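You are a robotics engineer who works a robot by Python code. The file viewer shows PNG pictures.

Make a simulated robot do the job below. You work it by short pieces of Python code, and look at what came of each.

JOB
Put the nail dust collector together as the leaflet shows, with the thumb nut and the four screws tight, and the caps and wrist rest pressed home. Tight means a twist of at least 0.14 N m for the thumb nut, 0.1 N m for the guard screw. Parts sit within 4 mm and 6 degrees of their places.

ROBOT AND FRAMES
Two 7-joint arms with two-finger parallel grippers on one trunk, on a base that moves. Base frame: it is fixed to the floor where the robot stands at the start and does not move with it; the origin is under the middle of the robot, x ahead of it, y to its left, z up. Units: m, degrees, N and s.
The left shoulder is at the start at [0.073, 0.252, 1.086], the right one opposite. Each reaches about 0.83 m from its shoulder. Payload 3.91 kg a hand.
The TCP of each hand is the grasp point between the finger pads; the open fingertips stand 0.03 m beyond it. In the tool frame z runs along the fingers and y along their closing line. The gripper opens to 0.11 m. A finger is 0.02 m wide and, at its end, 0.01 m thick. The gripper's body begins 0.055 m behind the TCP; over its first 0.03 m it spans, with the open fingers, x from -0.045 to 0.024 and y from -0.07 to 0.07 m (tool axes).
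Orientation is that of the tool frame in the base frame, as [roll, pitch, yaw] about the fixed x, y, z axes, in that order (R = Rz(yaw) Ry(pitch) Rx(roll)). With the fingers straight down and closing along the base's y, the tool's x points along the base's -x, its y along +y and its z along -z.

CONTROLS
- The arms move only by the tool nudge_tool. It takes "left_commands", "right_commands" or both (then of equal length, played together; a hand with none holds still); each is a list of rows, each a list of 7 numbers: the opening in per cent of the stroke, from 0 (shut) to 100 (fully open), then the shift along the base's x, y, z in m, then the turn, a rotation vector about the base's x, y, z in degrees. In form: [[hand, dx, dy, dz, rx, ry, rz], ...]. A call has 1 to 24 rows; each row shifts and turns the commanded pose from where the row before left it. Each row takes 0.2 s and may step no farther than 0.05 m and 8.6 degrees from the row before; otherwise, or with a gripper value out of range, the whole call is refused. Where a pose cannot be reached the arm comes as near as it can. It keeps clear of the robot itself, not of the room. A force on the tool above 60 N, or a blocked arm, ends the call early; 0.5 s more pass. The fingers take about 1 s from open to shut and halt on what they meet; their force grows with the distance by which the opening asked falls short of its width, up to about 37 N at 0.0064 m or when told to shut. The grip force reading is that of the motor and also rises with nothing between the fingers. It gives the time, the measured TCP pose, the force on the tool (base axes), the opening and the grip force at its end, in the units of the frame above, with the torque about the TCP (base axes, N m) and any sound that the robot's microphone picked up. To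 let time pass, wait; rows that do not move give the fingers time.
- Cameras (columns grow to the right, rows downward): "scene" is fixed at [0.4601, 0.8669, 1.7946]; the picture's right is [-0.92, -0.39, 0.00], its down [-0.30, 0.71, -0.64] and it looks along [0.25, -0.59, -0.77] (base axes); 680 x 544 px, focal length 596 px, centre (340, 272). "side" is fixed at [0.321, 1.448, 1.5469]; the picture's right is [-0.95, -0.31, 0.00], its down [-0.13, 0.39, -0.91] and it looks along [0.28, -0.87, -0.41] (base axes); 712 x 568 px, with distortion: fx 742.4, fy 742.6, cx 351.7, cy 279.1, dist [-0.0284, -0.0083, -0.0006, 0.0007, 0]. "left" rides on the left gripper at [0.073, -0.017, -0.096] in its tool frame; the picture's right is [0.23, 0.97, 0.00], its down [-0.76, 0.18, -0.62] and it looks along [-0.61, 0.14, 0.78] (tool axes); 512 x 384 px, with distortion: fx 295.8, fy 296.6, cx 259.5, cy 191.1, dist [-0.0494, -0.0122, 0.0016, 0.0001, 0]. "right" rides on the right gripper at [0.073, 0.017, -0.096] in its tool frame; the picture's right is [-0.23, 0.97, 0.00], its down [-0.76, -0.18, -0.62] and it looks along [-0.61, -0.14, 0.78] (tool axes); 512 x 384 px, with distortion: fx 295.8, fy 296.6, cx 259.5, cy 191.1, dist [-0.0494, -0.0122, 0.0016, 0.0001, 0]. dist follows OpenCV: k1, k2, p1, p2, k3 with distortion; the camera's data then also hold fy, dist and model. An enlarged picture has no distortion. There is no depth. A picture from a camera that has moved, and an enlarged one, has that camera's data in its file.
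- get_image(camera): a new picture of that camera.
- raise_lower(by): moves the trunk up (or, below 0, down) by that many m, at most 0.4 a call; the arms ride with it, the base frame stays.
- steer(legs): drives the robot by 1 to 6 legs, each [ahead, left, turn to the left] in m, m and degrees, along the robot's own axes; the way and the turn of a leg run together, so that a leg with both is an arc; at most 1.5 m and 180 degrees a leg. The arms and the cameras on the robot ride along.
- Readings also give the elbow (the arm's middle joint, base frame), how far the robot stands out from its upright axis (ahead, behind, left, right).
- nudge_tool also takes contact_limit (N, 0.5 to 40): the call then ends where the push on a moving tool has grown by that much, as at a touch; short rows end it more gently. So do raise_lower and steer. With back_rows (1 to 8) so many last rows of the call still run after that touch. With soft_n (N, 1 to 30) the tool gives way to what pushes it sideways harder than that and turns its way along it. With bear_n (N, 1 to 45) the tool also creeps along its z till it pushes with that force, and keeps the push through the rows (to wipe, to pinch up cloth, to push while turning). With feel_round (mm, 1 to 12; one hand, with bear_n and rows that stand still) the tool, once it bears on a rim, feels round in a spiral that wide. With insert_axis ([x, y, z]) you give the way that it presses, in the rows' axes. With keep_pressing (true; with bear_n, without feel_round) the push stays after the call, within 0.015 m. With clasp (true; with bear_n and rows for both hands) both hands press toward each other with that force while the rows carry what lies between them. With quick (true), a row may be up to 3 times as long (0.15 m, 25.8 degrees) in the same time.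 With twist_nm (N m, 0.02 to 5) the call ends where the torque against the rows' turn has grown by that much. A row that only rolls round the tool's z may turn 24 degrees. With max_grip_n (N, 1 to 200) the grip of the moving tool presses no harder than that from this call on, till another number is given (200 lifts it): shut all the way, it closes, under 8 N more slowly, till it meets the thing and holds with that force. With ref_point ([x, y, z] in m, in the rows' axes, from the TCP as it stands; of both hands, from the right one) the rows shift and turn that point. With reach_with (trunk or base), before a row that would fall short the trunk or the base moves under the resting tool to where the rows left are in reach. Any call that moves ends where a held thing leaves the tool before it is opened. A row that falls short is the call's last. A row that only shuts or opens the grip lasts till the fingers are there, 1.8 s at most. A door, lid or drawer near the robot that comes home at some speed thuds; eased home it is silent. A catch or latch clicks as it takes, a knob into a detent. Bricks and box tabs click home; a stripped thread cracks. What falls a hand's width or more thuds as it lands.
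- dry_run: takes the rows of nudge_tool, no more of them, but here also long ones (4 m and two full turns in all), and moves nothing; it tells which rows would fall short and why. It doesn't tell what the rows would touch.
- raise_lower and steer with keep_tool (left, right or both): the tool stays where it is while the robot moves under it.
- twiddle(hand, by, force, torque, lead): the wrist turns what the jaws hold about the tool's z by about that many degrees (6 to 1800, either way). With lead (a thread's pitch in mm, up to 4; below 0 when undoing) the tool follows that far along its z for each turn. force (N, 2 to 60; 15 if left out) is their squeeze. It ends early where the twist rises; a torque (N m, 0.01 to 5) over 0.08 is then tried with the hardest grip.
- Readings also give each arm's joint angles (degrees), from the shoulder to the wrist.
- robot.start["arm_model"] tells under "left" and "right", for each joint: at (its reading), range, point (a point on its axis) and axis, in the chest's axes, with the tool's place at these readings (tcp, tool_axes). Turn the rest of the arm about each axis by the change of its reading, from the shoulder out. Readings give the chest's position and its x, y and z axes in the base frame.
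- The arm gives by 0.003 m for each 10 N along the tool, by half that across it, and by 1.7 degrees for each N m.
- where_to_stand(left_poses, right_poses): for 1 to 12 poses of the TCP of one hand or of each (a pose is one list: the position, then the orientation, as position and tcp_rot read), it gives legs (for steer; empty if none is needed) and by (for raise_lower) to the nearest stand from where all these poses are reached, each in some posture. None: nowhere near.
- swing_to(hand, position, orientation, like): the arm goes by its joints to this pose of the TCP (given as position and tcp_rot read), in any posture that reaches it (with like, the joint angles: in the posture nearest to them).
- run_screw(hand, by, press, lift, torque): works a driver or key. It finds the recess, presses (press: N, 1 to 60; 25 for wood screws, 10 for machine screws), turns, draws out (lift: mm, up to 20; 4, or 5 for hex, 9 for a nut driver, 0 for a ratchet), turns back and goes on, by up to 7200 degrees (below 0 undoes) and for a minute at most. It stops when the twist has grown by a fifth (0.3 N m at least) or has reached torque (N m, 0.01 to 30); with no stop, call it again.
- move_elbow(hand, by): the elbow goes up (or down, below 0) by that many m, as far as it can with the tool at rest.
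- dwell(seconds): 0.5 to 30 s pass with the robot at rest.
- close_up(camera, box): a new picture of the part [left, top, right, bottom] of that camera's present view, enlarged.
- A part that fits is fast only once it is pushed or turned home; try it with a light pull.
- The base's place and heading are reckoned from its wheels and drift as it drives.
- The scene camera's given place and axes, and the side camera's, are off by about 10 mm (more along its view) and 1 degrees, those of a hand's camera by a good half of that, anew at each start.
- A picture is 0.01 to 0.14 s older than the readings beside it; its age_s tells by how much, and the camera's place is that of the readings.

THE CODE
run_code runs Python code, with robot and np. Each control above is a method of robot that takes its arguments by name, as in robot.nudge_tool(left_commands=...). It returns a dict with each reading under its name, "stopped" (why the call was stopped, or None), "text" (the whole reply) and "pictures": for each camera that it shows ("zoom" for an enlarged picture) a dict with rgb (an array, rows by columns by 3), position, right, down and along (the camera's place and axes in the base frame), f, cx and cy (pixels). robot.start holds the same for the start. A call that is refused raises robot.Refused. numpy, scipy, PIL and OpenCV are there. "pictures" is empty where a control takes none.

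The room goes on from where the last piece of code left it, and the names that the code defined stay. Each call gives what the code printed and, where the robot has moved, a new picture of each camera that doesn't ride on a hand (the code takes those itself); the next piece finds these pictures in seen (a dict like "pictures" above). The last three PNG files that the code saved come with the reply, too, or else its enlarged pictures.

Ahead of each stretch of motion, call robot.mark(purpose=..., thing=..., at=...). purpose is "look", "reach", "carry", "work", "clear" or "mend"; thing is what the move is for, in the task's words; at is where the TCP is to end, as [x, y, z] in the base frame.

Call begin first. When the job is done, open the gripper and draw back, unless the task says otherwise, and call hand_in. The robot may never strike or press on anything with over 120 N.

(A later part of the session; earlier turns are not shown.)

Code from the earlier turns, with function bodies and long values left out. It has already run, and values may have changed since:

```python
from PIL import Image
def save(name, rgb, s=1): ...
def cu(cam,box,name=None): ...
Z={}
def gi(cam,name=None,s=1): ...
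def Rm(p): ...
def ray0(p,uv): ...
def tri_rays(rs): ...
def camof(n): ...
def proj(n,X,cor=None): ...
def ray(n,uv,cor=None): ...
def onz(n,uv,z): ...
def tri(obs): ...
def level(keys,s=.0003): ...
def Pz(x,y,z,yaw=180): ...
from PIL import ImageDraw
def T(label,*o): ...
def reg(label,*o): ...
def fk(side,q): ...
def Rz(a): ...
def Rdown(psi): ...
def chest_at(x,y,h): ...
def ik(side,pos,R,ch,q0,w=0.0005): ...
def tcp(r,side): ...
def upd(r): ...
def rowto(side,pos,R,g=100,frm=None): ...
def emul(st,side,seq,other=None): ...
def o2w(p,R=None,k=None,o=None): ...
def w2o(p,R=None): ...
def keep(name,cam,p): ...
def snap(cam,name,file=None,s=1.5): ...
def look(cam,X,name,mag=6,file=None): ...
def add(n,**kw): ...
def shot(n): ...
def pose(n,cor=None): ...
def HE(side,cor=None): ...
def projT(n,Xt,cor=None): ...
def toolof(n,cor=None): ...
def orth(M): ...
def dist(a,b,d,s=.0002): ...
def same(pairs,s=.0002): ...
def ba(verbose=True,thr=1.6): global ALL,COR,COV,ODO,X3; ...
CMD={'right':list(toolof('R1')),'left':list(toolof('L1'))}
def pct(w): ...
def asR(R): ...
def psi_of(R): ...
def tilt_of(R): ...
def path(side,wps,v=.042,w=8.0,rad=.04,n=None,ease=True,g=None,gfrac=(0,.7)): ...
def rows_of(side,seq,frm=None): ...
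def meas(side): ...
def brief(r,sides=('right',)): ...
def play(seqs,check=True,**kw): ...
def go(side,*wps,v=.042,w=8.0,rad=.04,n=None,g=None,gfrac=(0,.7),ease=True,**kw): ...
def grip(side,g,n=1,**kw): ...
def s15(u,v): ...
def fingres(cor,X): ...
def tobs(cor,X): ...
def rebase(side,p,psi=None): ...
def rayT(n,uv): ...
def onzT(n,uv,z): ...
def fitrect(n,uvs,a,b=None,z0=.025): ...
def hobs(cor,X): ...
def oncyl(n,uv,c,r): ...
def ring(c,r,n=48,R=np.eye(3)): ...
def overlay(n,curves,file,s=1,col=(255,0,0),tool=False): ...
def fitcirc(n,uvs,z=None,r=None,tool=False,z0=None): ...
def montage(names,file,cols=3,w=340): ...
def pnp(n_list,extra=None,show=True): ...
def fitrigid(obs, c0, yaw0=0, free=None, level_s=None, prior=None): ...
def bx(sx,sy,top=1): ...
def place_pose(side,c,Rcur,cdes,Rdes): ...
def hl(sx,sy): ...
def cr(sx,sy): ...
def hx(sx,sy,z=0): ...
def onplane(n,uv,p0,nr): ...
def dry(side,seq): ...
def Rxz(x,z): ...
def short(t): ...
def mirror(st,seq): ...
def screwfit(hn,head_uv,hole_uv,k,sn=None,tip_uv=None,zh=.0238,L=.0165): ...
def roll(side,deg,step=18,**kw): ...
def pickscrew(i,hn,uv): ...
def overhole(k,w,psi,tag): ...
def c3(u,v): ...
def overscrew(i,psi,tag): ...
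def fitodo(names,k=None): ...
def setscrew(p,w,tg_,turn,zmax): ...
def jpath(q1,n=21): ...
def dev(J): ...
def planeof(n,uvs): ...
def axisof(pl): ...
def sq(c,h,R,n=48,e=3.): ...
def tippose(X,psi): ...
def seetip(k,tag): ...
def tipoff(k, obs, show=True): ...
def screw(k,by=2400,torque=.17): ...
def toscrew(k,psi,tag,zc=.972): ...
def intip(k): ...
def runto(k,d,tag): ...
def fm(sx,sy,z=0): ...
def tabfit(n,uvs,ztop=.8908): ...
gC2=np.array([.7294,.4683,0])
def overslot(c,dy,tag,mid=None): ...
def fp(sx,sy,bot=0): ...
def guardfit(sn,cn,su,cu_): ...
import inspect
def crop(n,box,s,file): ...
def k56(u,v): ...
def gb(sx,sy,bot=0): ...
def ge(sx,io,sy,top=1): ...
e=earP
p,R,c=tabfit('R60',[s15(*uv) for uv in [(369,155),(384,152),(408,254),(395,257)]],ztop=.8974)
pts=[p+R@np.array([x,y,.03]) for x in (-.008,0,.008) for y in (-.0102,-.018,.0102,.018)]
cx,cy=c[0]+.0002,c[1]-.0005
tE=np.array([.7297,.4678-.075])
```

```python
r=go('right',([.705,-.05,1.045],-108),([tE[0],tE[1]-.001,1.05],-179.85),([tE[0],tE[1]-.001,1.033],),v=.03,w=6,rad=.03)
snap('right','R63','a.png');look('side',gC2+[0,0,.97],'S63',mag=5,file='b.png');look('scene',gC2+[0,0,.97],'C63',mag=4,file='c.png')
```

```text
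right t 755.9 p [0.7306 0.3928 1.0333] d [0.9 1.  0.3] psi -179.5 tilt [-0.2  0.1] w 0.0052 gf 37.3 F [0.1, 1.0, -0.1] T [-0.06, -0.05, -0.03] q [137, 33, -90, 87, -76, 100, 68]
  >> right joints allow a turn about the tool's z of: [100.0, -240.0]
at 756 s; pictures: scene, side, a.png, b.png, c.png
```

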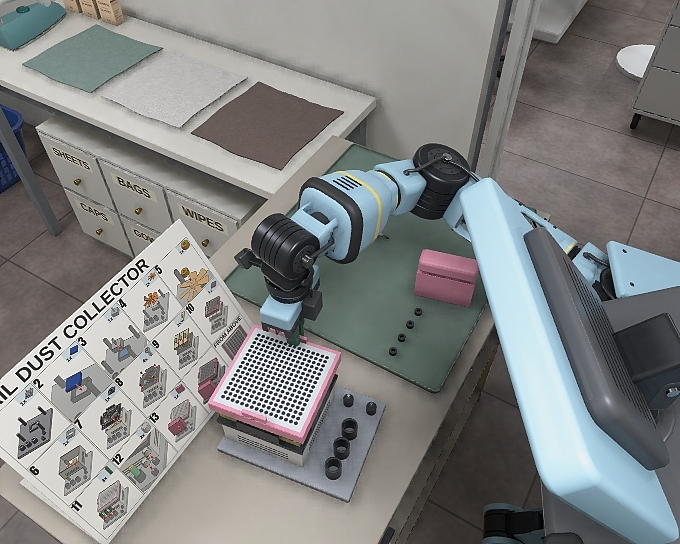

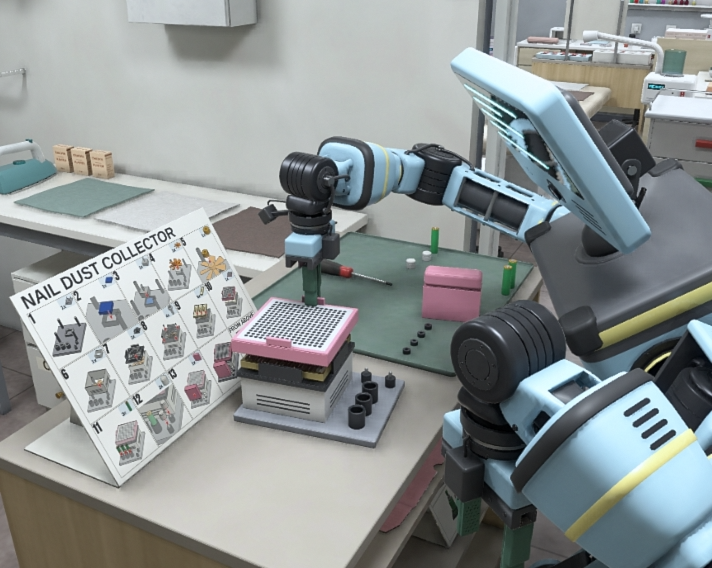

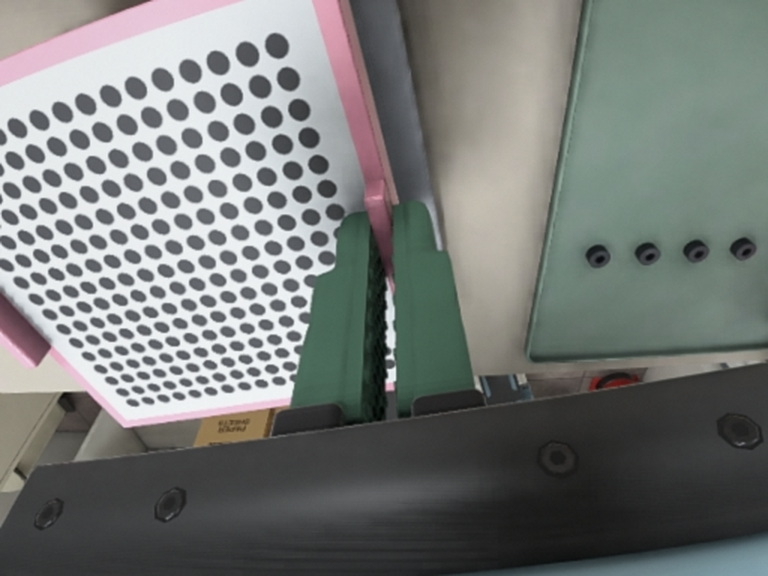

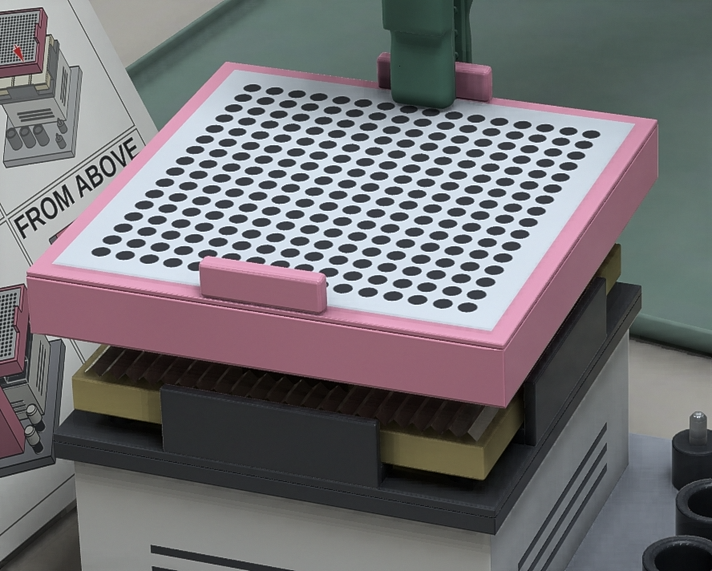

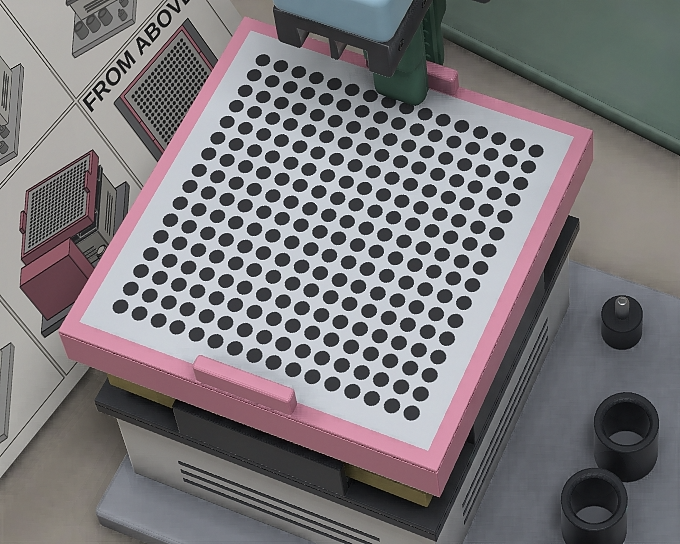

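```python
def patches(n,pts,file,r=14,s=8):
    im=Image.fromarray(Z[n]['rgb'].astype(np.uint8)); cols=4; rows=int(np.ceil(len(pts)/cols)); w=(2*r+1)*s
    out=Image.new('RGB',(cols*(w+4),rows*(w+4)),(255,255,255))
    for i,(u,v) in enumerate(pts):
        ui,vi=int(round(u)),int(round(v)); p=im.crop((ui-r,vi-r,ui+r+1,vi+r+1)).resize((w,w),Image.BICUBIC)
        a=np.array(p).astype(float); lo,hi=np.percentile(a,1),np.percentile(a,99); a=np.clip((a-lo)/(hi-lo+1),0,1)**.7*255; p=Image.fromarray(a.astype(np.uint8))
        d=ImageDraw.Draw(p); x=(u-ui+r+.5)*s; y=(v-vi+r+.5)*s; d.ellipse([x-2,y-2,x+2,y+2],fill=(0,255,0)); d.text((3,3),'%d: %.0f,%.0f'%(i,u,v),fill=(255,255,0))
        out.paste(p,((i%cols)*(w+4),(i//cols)*(w+4)))
    out.save(file)
sp=[(26,272),(30,333),(504,346),(503,408),(658,119),(657,177),(227,62),(642,287),(55,435),(495,516),(163,385),(378,419)]
cp=[(59,330),(69,359),(439,470),(440,498),(593,130),(592,161),(245,17),(579,218),(95,401),(435,522),(174,403),(343,465)]
patches('S63',sp,'b.png');patches('C63',cp,'c.png')
```

```text
at 756 s; pictures: b.png, c.png
```

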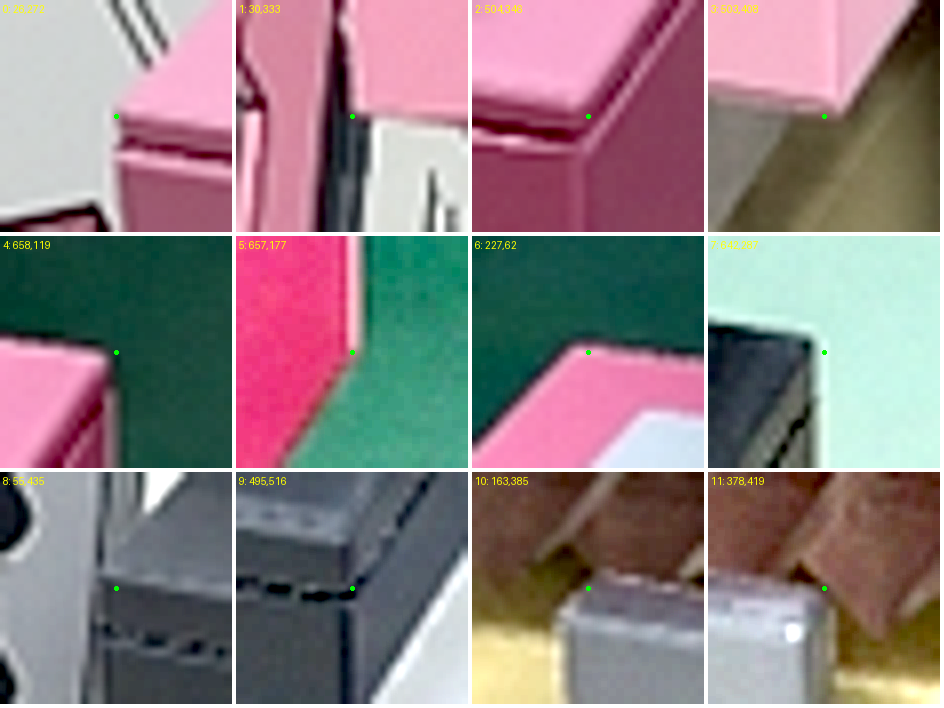

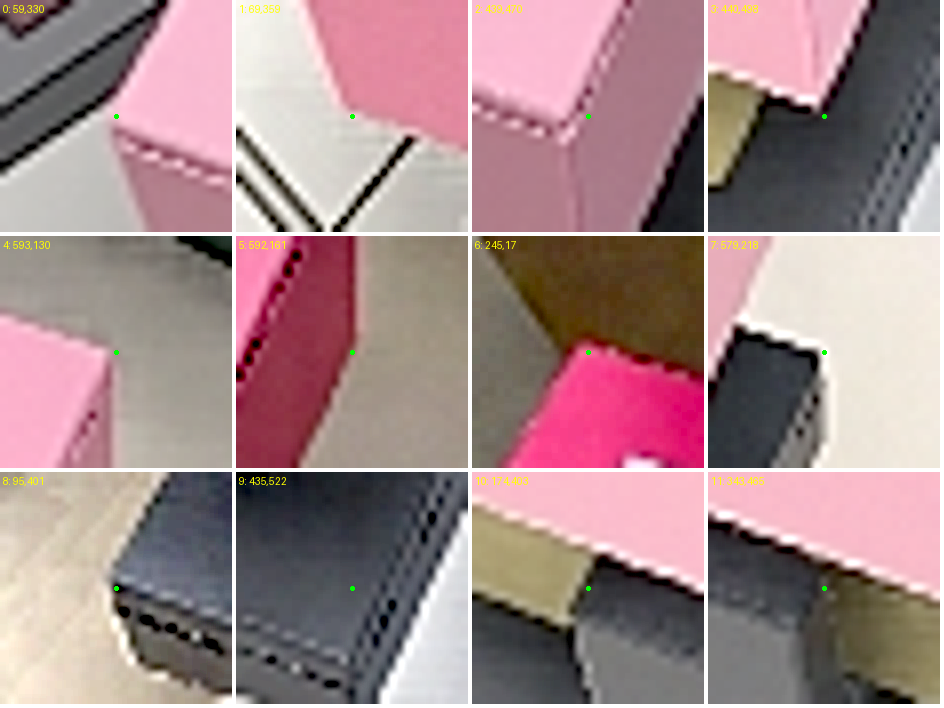

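```python
def gq(sx,sy,bot=0): return lambda s:[sx*s[0],sy*s[0],-s[1]*bot]
obs=[('S63',gq(1,1),(26,272)),('S63',gq(1,1,1),(30.3,332.7)),('S63',gq(-1,1),(503,345)),('S63',gq(-1,1,1),(504.7,407.7)),('S63',gq(-1,-1),(657.5,119)),('S63',gq(-1,-1,1),(658,177)),('S63',gq(1,-1),(225.3,61)),
('C63',gq(1,1),(58.5,330.5)),('C63',gq(1,1,1),(68.5,358.7)),('C63',gq(-1,1),(436.5,470)),('C63',gq(-1,1,1),(439.3,497.3)),('C63',gq(-1,-1),(592.3,130)),('C63',gq(-1,-1,1),(592.5,160)),('C63',gq(1,-1),(244,15.5))]
cg,Rg,sg=fitrigid(obs,np.array([.729,.468,1.003]),free=[.0776,.0218])
def gd(sx,sy): return lambda s:[sx*s[0],sy*s[0],0]
obs=[('S63',gd(-1,-1),(641,285.5)),('S63',gd(1,1),(53,434)),('S63',gd(-1,1),(494.5,510.5)),('C63',gd(-1,-1),(578.7,217.7)),('C63',gd(1,1),(94.3,400.3)),('C63',gd(-1,1),(435,531.5))]
cgu,Rgu,sgu=fitrigid(obs,np.array([.729,.468,.943]),free=[.0742])
cgu2,Rgu2,sgu=fitrigid(obs,np.array([.729,.468,.943]),free=[.0742],level_s=.02)
```

```text
c [0.7299 0.4662 1.0024] rot [-0.27  0.21  0.44] yaw 0.44 sizes [0.0781 0.0219] 
res [ 0.  -0.6  1.   0.3  0.5 -0.3  0.3  0.4 -0.   0.1 -0.3  0.2  0.2  0.2 -0.6  0.4 -0.5 -0.6 -0.9  1.  -0.3 -0.5 -0.1 -0.2  0.2 -1.1  0.2  0.4]
c [0.73   0.468  0.9425] rot [ 0.05 -0.03  0.18] yaw 0.18 sizes [0.074] 
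res [ 0.  -0.1 -0.3 -0.1  0.1  0.1 -0.   0.1  0.3  0.1 -0.1 -0.2]
c [0.73   0.468  0.9425] rot [ 0.   -0.    0.16] yaw 0.16 sizes [0.074] 
res [ 0.1 -0.3 -0.2  0.1 -0.   0.1  0.   0.1  0.4  0.1 -0.2 -0.1  0.  -0. ]
at 756 s; pictures: none, as the robot has not moved
```

```python
pd,Rd=place_pose('right',cg,Rg,np.array([.7300,.4680,cg[2]]),Rz(.17))
print(pd,psi_of(Rd))
r=go('right',(pd+[0,0,-.003],Rd),(pd+[0,0,-.030],Rd),v=.004,contact_limit=3)
look('side',gC2+[0,0,.97],'S64',mag=5,file='b.png');look('scene',gC2+[0,0,.97],'C64',mag=4,file='c.png');snap('right','R64','a.png')
```

```text
[0.7294 0.3935 1.0327] 179.87787313829568
right t 758.1 p [0.7303 0.3951 1.01  ] d [0. 0. 0.] psi 180.0 tilt [0.  0.6] w 0.0052 gf 36.8 F [0.2, -0.3, 0.6] T [-0.07, 0.01, -0.05] q [135, 33, -90, 89, -78, 97, 70]
  >> right joints allow a turn about the tool's z of: [100.0, -240.0] | stopped in row 9 (right hand): the force on the tool changed by as much as was asked; the commanded pose now lies on the row's line, as far along as the tool got
at 758 s; pictures: scene, side, b.png, c.png, a.png
```

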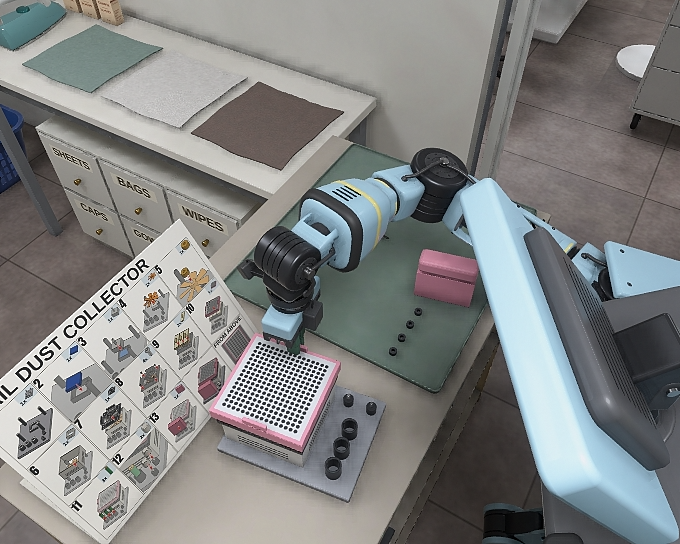

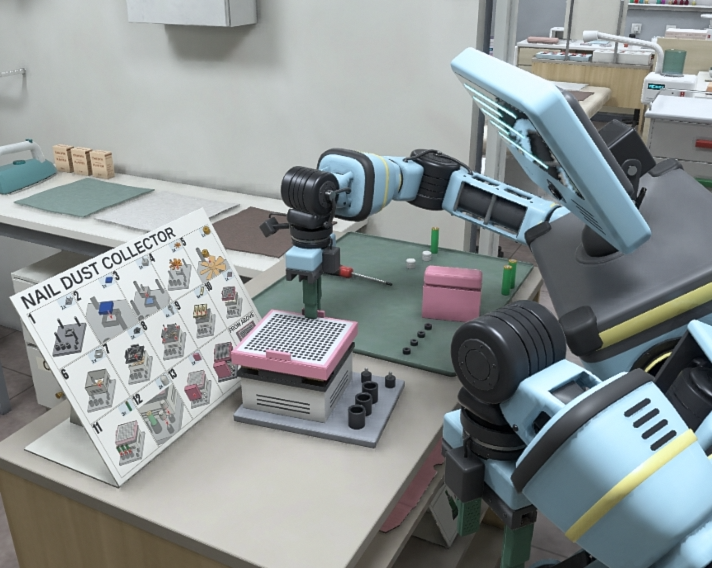

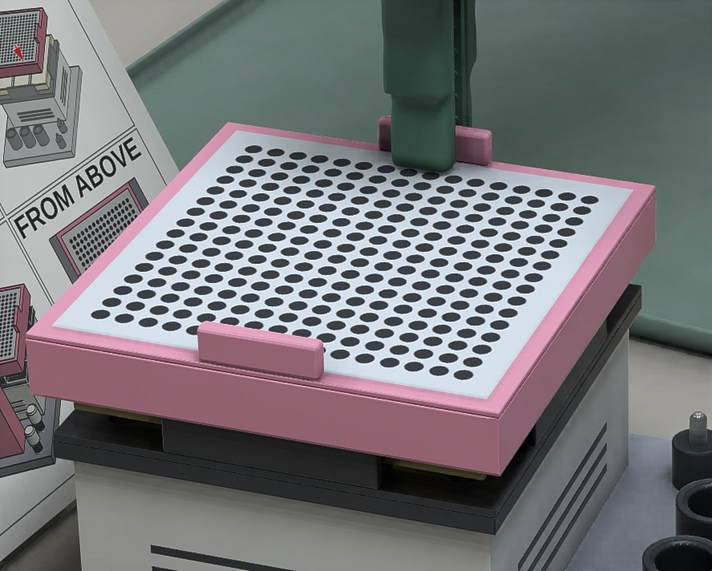

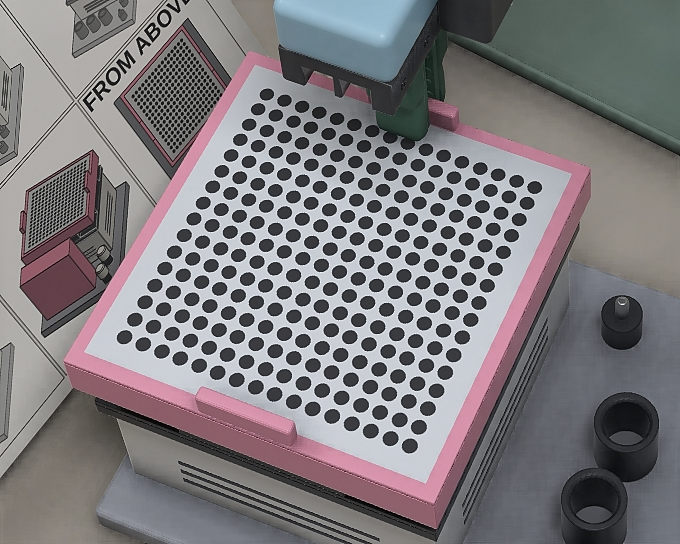

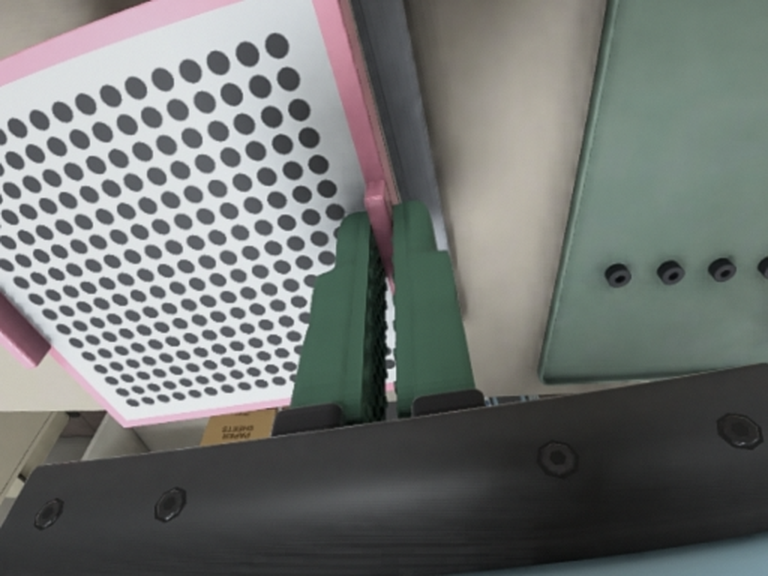

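```python
obs=[('S64',gq(1,1),(26,333)),('S64',gq(1,1,1),(30,394)),('S64',gq(-1,1),(498,412)),('S64',gq(-1,1,1),(500,476)),('S64',gq(-1,-1),(655,185)),('S64',gq(-1,-1,1),(655,243)),('S64',gq(1,-1),(228,122)),
('C64',gq(1,1),(64,360)),('C64',gq(1,1,1),(73,388)),('C64',gq(-1,1),(434,503)),('C64',gq(-1,1,1),(436,529)),('C64',gq(-1,-1),(590,168)),('C64',gq(1,-1),(249,51))]
cg2,Rg2,sg2=fitrigid(obs,np.array([.729,.468,.98]),free=[.0776,.0218])
cu('side',[95,400,175,475],'a.png'); cu('side',[165,345,245,420],'b.png'); cu('side',[125,375,205,450],'c.png')
```

```text
c [0.73   0.4688 0.9805] rot [ 0.29 -0.1   0.01] yaw 0.01 sizes [0.0779 0.0221] 
res [ 0.2 -0.3  0.9  0.3  0.5  0.2 -0.5 -0.4  0.3  0.2  0.1  0.3 -0.3 -0.1 -0.6  0.7 -0.2 -0.4 -0.9  0.3  0.1 -0.3  0.1 -0.4  0.  -0.1]
at 758 s; pictures: a.png, b.png, c.png
```

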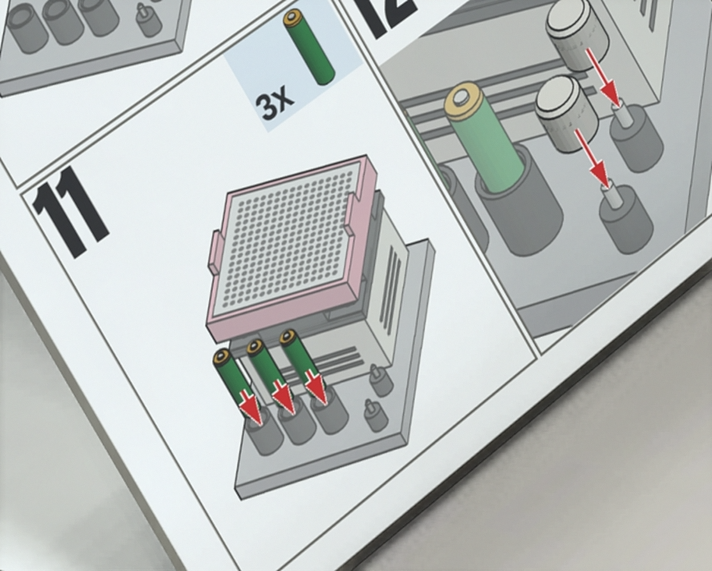

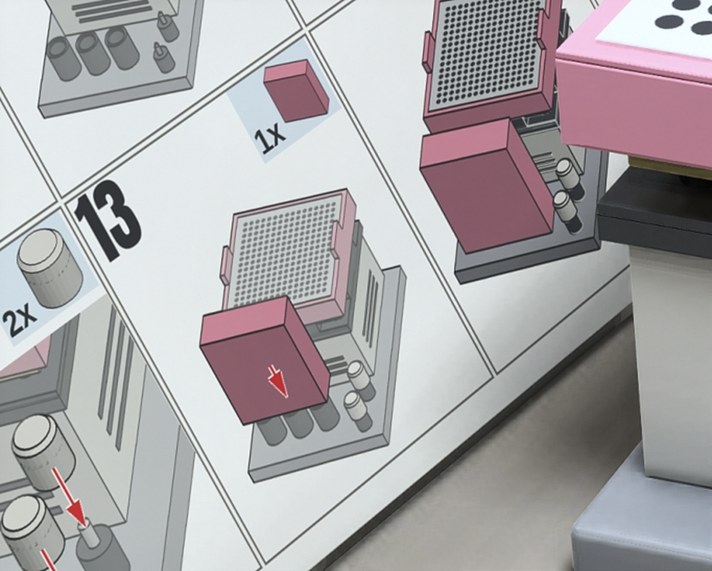

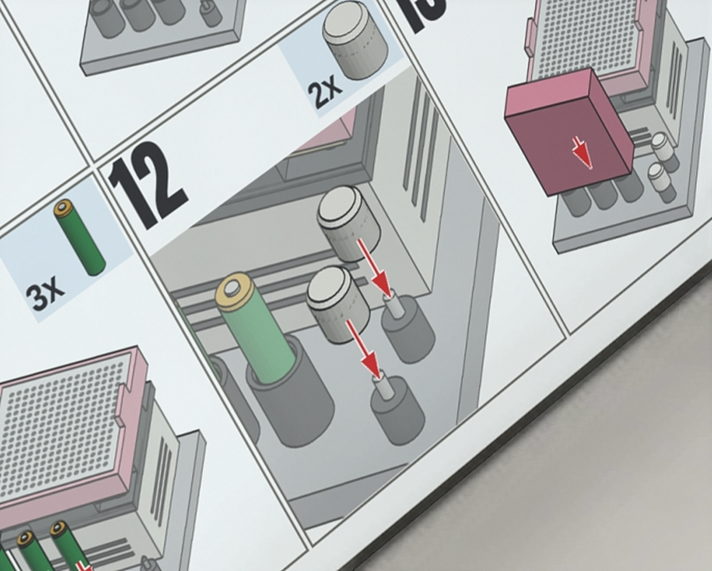

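```python
print({k:X3[k].round(4) for k in ['tube1','tube2','tube3','pin1','pin2','bat1','bat2','bat3','cap1','cap2']})
b1,b2,b3=[X3[k][:2] for k in ['bat1','bat2','bat3']]; t1,t2,t3=[X3[k][:2] for k in ['tube1','tube2','tube3']]
def at(xy,z): return [xy[0],xy[1],z]
seq=[([.73,.395,1.045],-180),([.69,.05,1.02],-120),(at(b3,.99),-90),(at(b3,.93),-90),(at(b3,.97),-90),([.665,.1,1.02],-90),(at(t1,1.0),-90),(at(t1,.945),-90),(at(t1,1.0),-90),([.56,.1,1.02],-90),(at(b1,1.0),-90),(at(b1,.93),-90),(at(b1,1.02),-90),([.53,.05,1.048],-90),([.56,.14,1.048],-90),(at(t2,1.03),-90),(at(t2,.945),-90),(at(t2,1.0),-90),([.56,.1,1.02],-90),(at(b2,1.0),-90),(at(b2,.93),-90),(at(b2,1.02),-90),([.53,.05,1.048],-90)]
print(dry('right',seq[:12]))
print(dry('right',seq[:1]+seq[9:18]))
print(dry('right',seq[:1]+seq[18:]+[([.56,.14,1.048],-90),(at(t3,1.03),-90),(at(t3,.945),-90)]))
```

```text
{'tube1': array([0.6111, 0.4535, 0.9025]), 'tube2': array([0.611 , 0.4895, 0.9025]), 'tube3': array([0.6109, 0.5254, 0.9025]), 'pin1': array([0.6337, 0.4014, 0.9005]), 'pin2': array([0.5916, 0.4015, 0.9005]), 'bat1': array([ 0.454 , -0.0455,  0.9288]), 'bat2': array([ 0.4479, -0.0823,  0.9287]), 'bat3': array([ 0.6513, -0.2321,  0.9287]), 'cap1': array([ 0.6847, -0.1257,  0.8809]), 'cap2': array([ 0.6599, -0.1838,  0.881 ])}
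every row is in reach
every row is in reach
every row is in reach
at 758 s; pictures: scene, side
```

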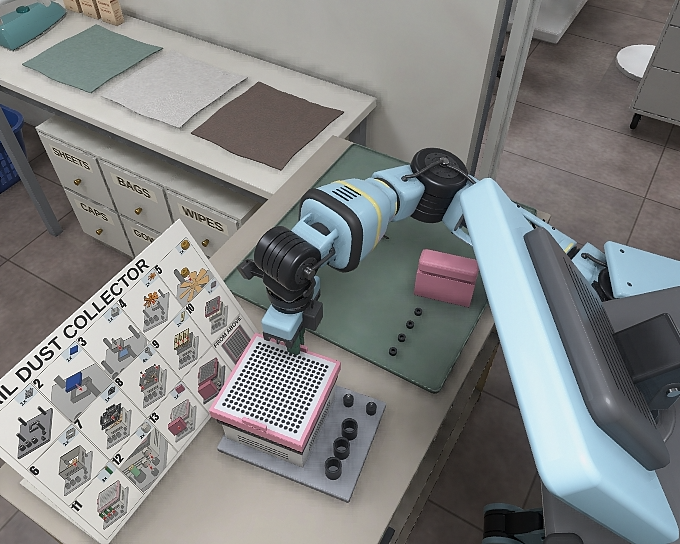

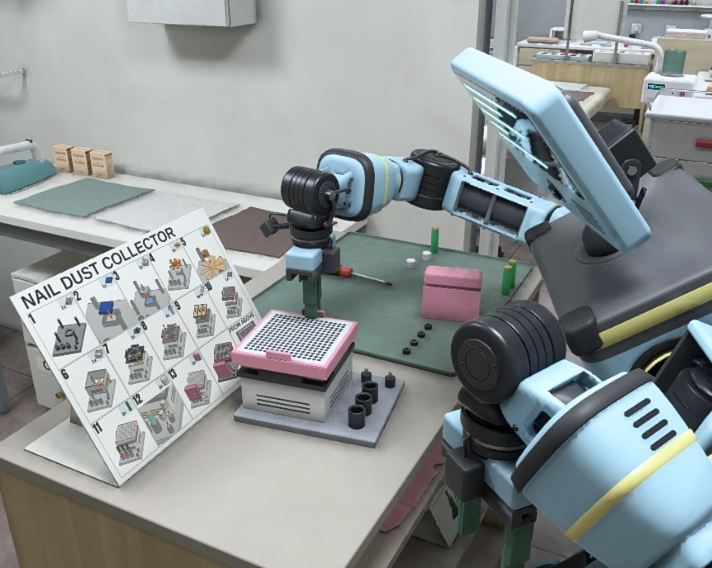

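```python
p0=CMD['right'][0].copy()
robot.mark(purpose='clear',thing='grille',at=w2o(p0+[0,0,.035]).tolist())
grip('right',pct(.014))
robot.mark(purpose='reach',thing='cell',at=w2o(at(b3,.93)).tolist())
go('right',([p0[0],p0[1],1.048],),([.69,.05,1.02],-125),(at(b3,.995),-90),(at(b3,.968),),rad=.025,g=pct(.036),gfrac=(.25,.7))
snap('right','R65','a.png')
look('side',at(b3,.93),'S65',mag=6,file='b.png');look('scene',gC2+[-.03,0,.95],'C65',mag=3.5,file='c.png')
```

```text
right t 758.7 p [0.7303 0.3951 1.01  ] d [0. 0. 0.] psi 180.0 tilt [0.  0.5] w 0.0142 gf 0.0 F [0.0, -0.3, 0.3] T [0.0, 0.01, -0.03] q [135, 33, -90, 89, -78, 97, 70]
  >> left_mean force: [0.09, -0.14, 0.01] | right_mean force: [0.08, 0.14, -0.32] | right joints allow a turn about the tool's z of: [100.0, -240.0]
right t 762.8 p [ 0.6502 -0.2317  0.968 ] d [-1.1  0.4  0. ] psi -90.1 tilt [-0.  0.] w 0.0362 gf 0.0 F [0.0, 0.2, 0.5] T [0.0, 0.04, 0.01] q [129, 93, -82, 64, -98, 104, -107]
  >> right joints allow a turn about the tool's z of: [270.0, -60.0]
at 763 s; pictures: scene, side, a.png, b.png, c.png
```

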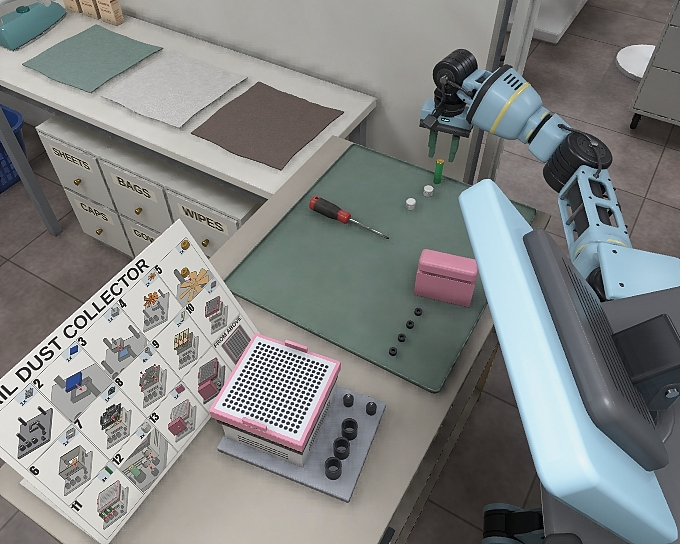

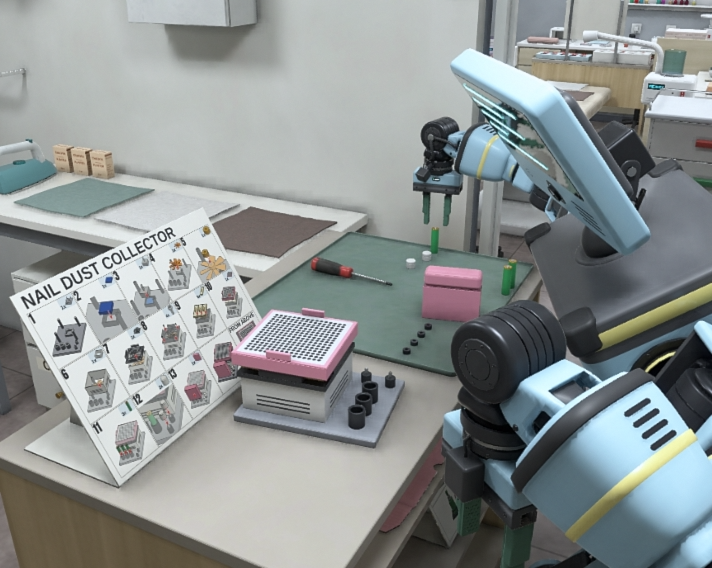

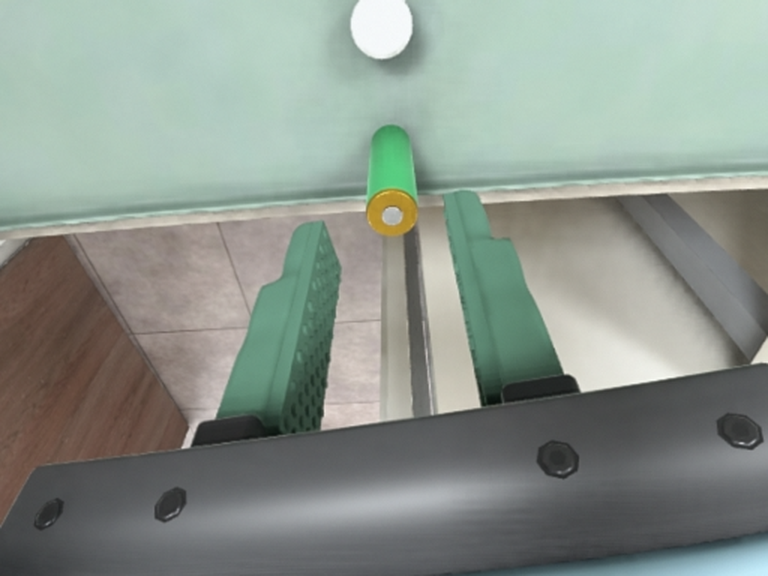

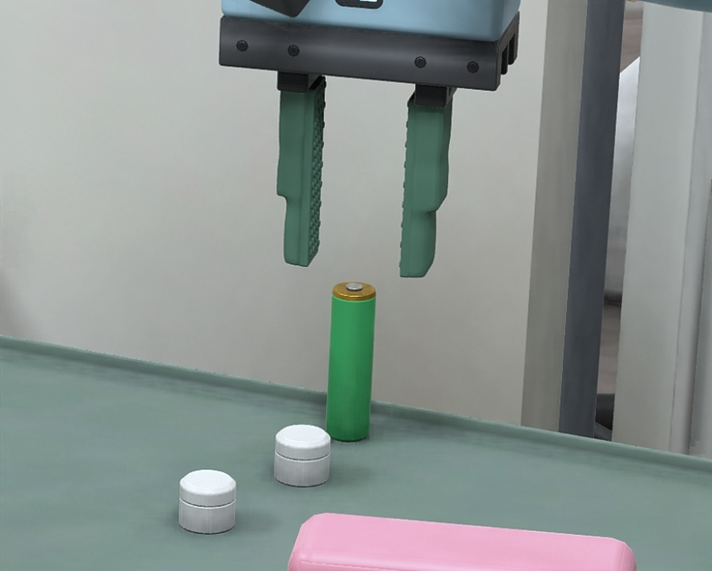

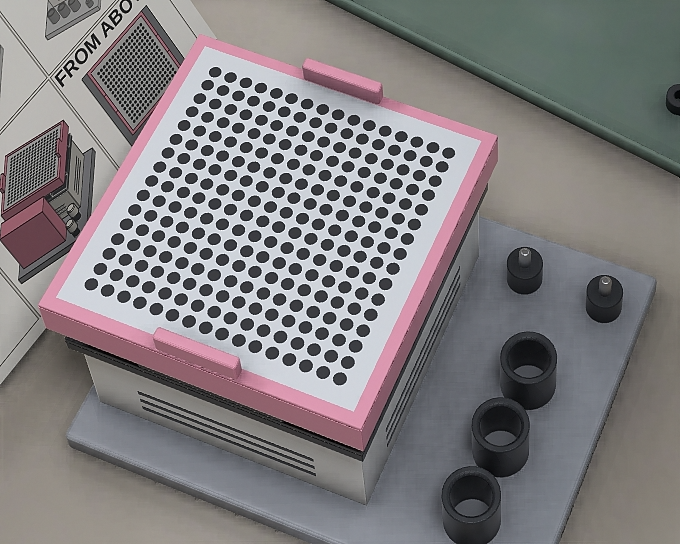

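```python
p,R,c=tabfit('R65',[s15(392.5,215)],ztop=.9287); print(p,c,psi_of(R),tilt_of(R))
print('cap2',onz('R65',s15(381.5,27),.881))
obs=[('C65',gq(1,1),(39,305)),('C65',gq(1,1,1),(47,329)),('C65',gq(-1,1),(362,429)),('C65',gq(-1,1,1),(363,452)),('C65',gq(-1,-1),(498,137)),('C65',gq(1,-1),(200,36))]
for n,m,uv in obs: print((proj(n,cg2+Rg2@np.array(m(sg2)))-uv).round(1),end=' ')
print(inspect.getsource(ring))
overlay('C65',[ring(X3[k],r_) for k in ['tube1','tube2','tube3'] for r_ in (.0095,.0135)],'c.png',s=2)
Image.open('c.png').crop((800,600,1200,1088)).resize((800,976),Image.LANCZOS).save('c.png')
```

```text
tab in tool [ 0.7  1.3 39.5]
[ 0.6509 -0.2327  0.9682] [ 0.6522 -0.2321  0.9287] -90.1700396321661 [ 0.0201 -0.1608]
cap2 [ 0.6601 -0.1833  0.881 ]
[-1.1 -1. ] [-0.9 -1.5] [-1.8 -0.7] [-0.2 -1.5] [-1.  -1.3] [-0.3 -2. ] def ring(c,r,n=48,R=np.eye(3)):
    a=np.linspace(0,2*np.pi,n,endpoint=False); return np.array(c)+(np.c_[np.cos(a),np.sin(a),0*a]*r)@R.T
at 763 s; pictures: c.png
```

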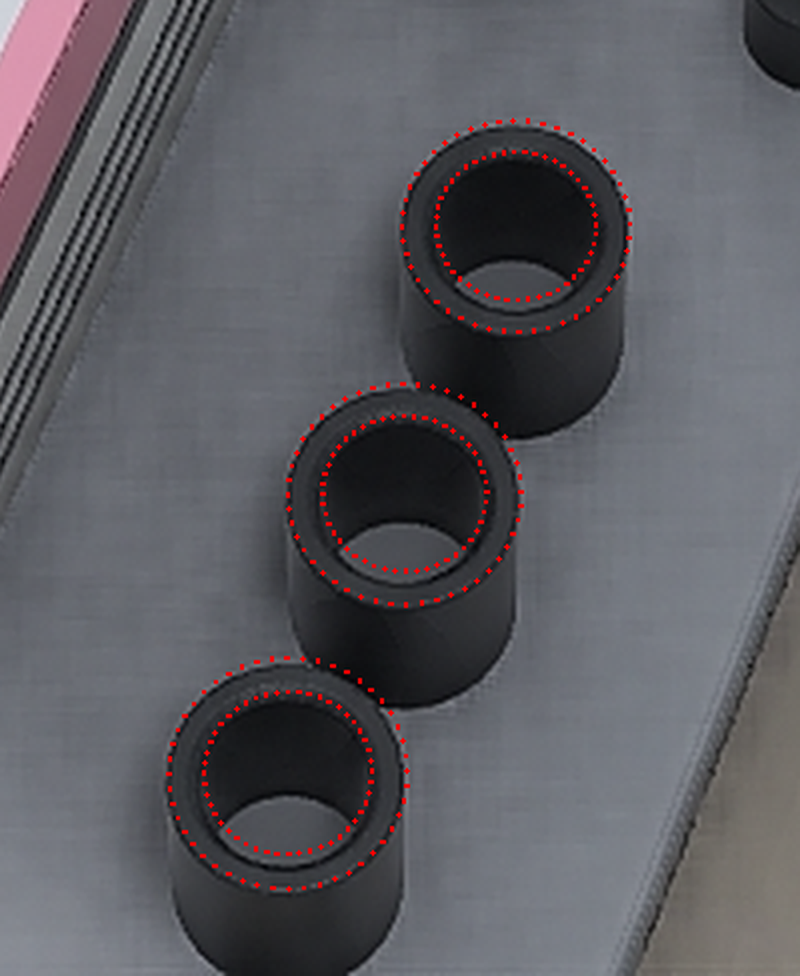

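```python
rebase('right',p)
go('right',(at(c,.955),),(at(c,.930),),v=.018,g=pct(.028))
r=grip('right',0,max_grip_n=20)
assert abs(r['right_opening']-.018)<.004 if 'right_opening' in r else True
robot.mark(purpose='carry',thing='cell',at=w2o(at(t1,.94)).tolist())
go('right',(at(c,.985),),([.675,.1,1.01],),([.62,.36,1.005],),(at(t1,1.0),),(at(t1,.974),),rad=.03,v=.038)
snap('right','R66','a.png');look('side',at(t1,.915),'S66',mag=6,file='b.png');look('scene',at(t1,.915),'C66',mag=6,file='c.png')
```

```text
right t 764.2 p [ 0.6511 -0.2322  0.9296] d [-1.1 -0.1 -0.4] psi -90.1 tilt [ 0.3 -0. ] w 0.0281 gf 0.1 F [-0.3, -0.1, 0.1] T [0.0, 0.03, -0.01] q [125, 94, -86, 65, -94, 97, -106]
  >> right joints allow a turn about the tool's z of: [270.0, -60.0]
right t 765.2 p [ 0.6511 -0.2322  0.9297] d [-1.1 -0.1 -0.3] psi -90.1 tilt [ 0.3 -0. ] w 0.0174 gf 17.0 F [0.3, -0.9, -0.6] T [0.03, 0.01, -0.01] q [125, 94, -86, 65, -94, 97, -106]
  >> left_mean force: [0.04, 0.14, -0.12] | right_mean force: [0.26, 0.13, 0.39] | right joints allow a turn about the tool's z of: [270.0, -60.0]
right t 770.1 p [0.611  0.4547 0.9724] d [-0.1  1.2 -1.6] psi -90.2 tilt [ 0.3 -0. ] w 0.0174 gf 17.5 F [-0.4, -0.4, 0.8] T [0.02, 0.04, -0.01] q [129, 28, -84, 109, -81, 97, 6]
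  >> right joints allow a turn about the tool's z of: [170.0, -170.0]
at 770 s; pictures: scene, side, a.png, b.png, c.png
```

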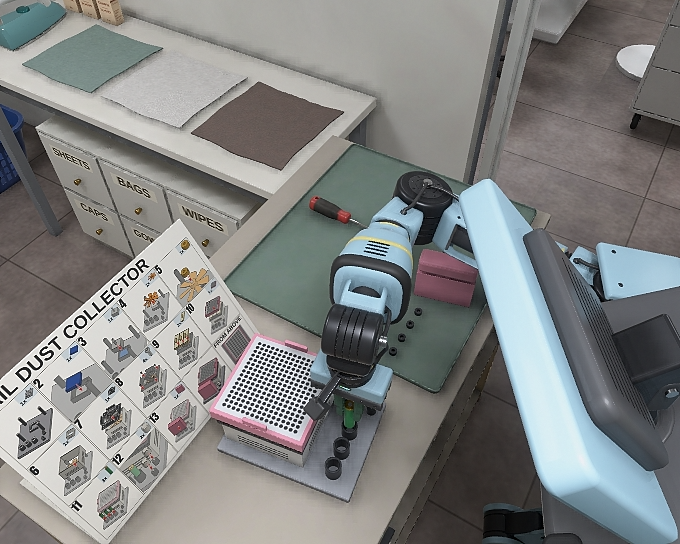

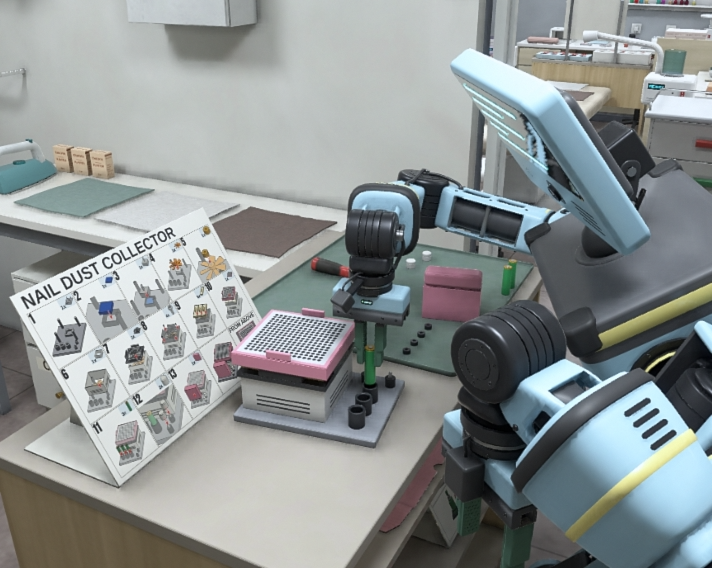

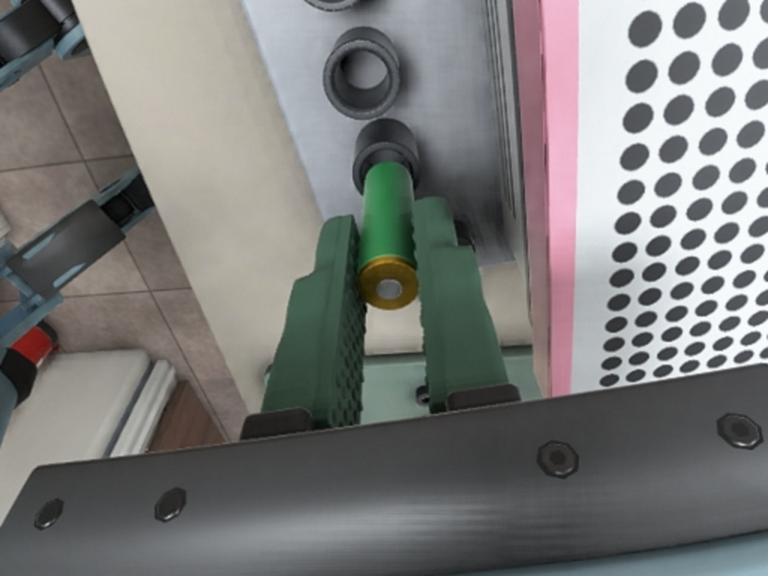

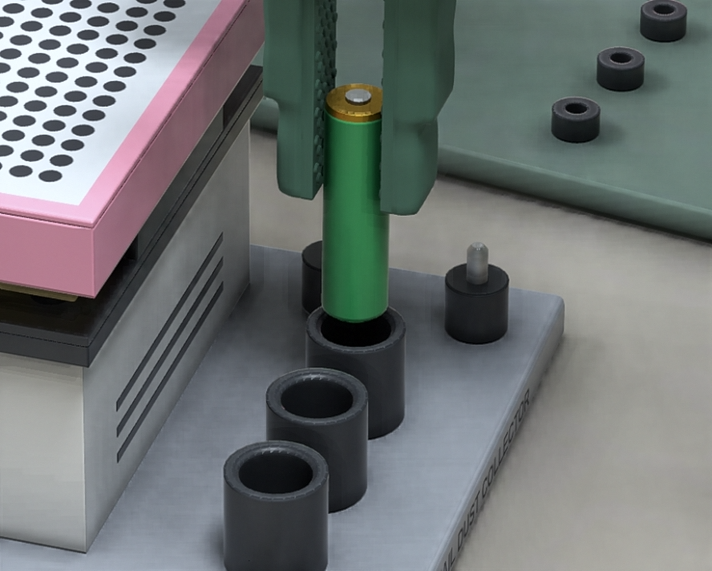

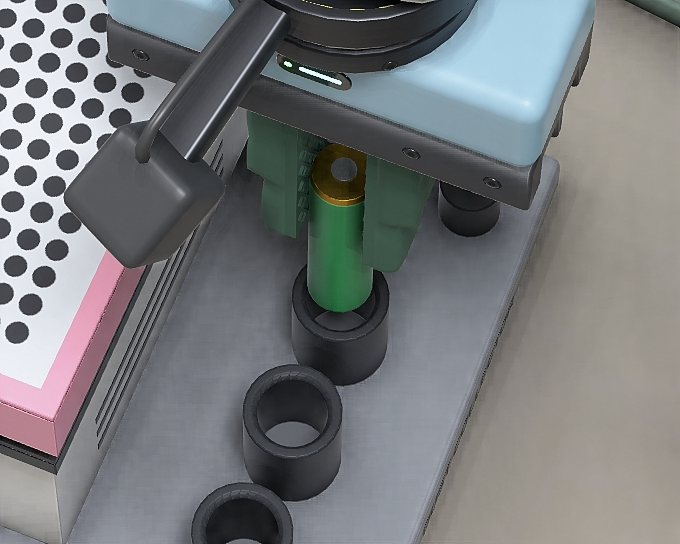

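```python
def cellcheck(tag,su,cu_,ru,tube):
    top=tri([('S'+tag,*su),('C'+tag,*cu_)]); top=top[0] if isinstance(top,tuple) else top
    print('top',top,'hand',onz('R'+tag,s15(*ru),top[2]),'tube',X3[tube])
    bot=np.array([top[0],top[1],top[2]-.0655])
    ims=[]
    for n,s in [('S'+tag,2),('C'+tag,2),('R'+tag,5)]:
        overlay(n,[ring(bot,.009,24),ring(X3[tube],.0135,24)],'t.png',s=s); u,v=(proj(n,X3[tube]+[0,0,.003])+.5)*s
        ims.append(Image.open('t.png').crop((int(u-160),int(v-160),int(u+160),int(v+160))))
    o=Image.new('RGB',(960,320)); [o.paste(m,(320*i,0)) for i,m in enumerate(ims)]; o.save('a.png'); return top
top=cellcheck('66',(358,96),(343,168),(390,289),'tube1')
```

```text
top [0.6115 0.4523 0.972 ] hand [0.6102 0.4523 0.972 ] tube [0.6111 0.4535 0.9025]
at 770 s; pictures: a.png
```

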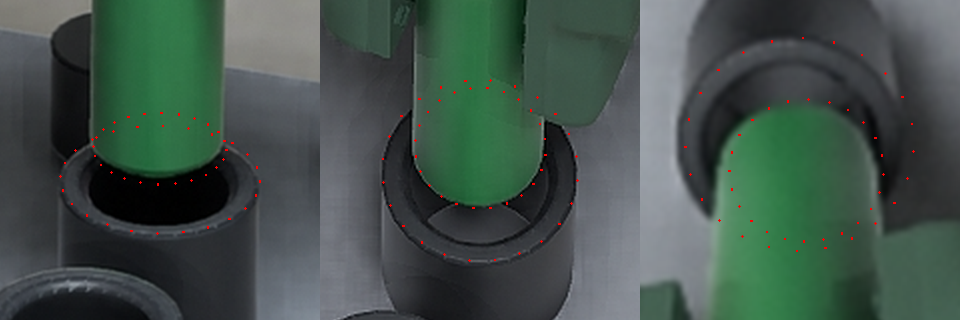

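```python
pd=CMD['right'][0]+[-.0002,.0012,0]
r=go('right',(pd+[0,0,-.002],),(pd+[0,0,-.036],),v=.005,contact_limit=4)
look('side',at(t1,.915),'S67',mag=6,file='b.png')
```

```text
right t 772.7 p [0.6109 0.455  0.94  ] d [0. 0. 0.] psi -90.1 tilt [ 0.4 -0. ] w 0.0174 gf 17.3 F [-0.2, 0.3, 0.3] T [0.04, 0.02, 0.01] q [125, 29, -86, 110, -85, 94, 6]
  >> right joints allow a turn about the tool's z of: [170.0, -170.0] | stopped in row 9 (right hand): the force on the tool changed by as much as was asked; the commanded pose now lies on the row's line, as far along as the tool got
at 773 s; pictures: scene, side, b.png
```

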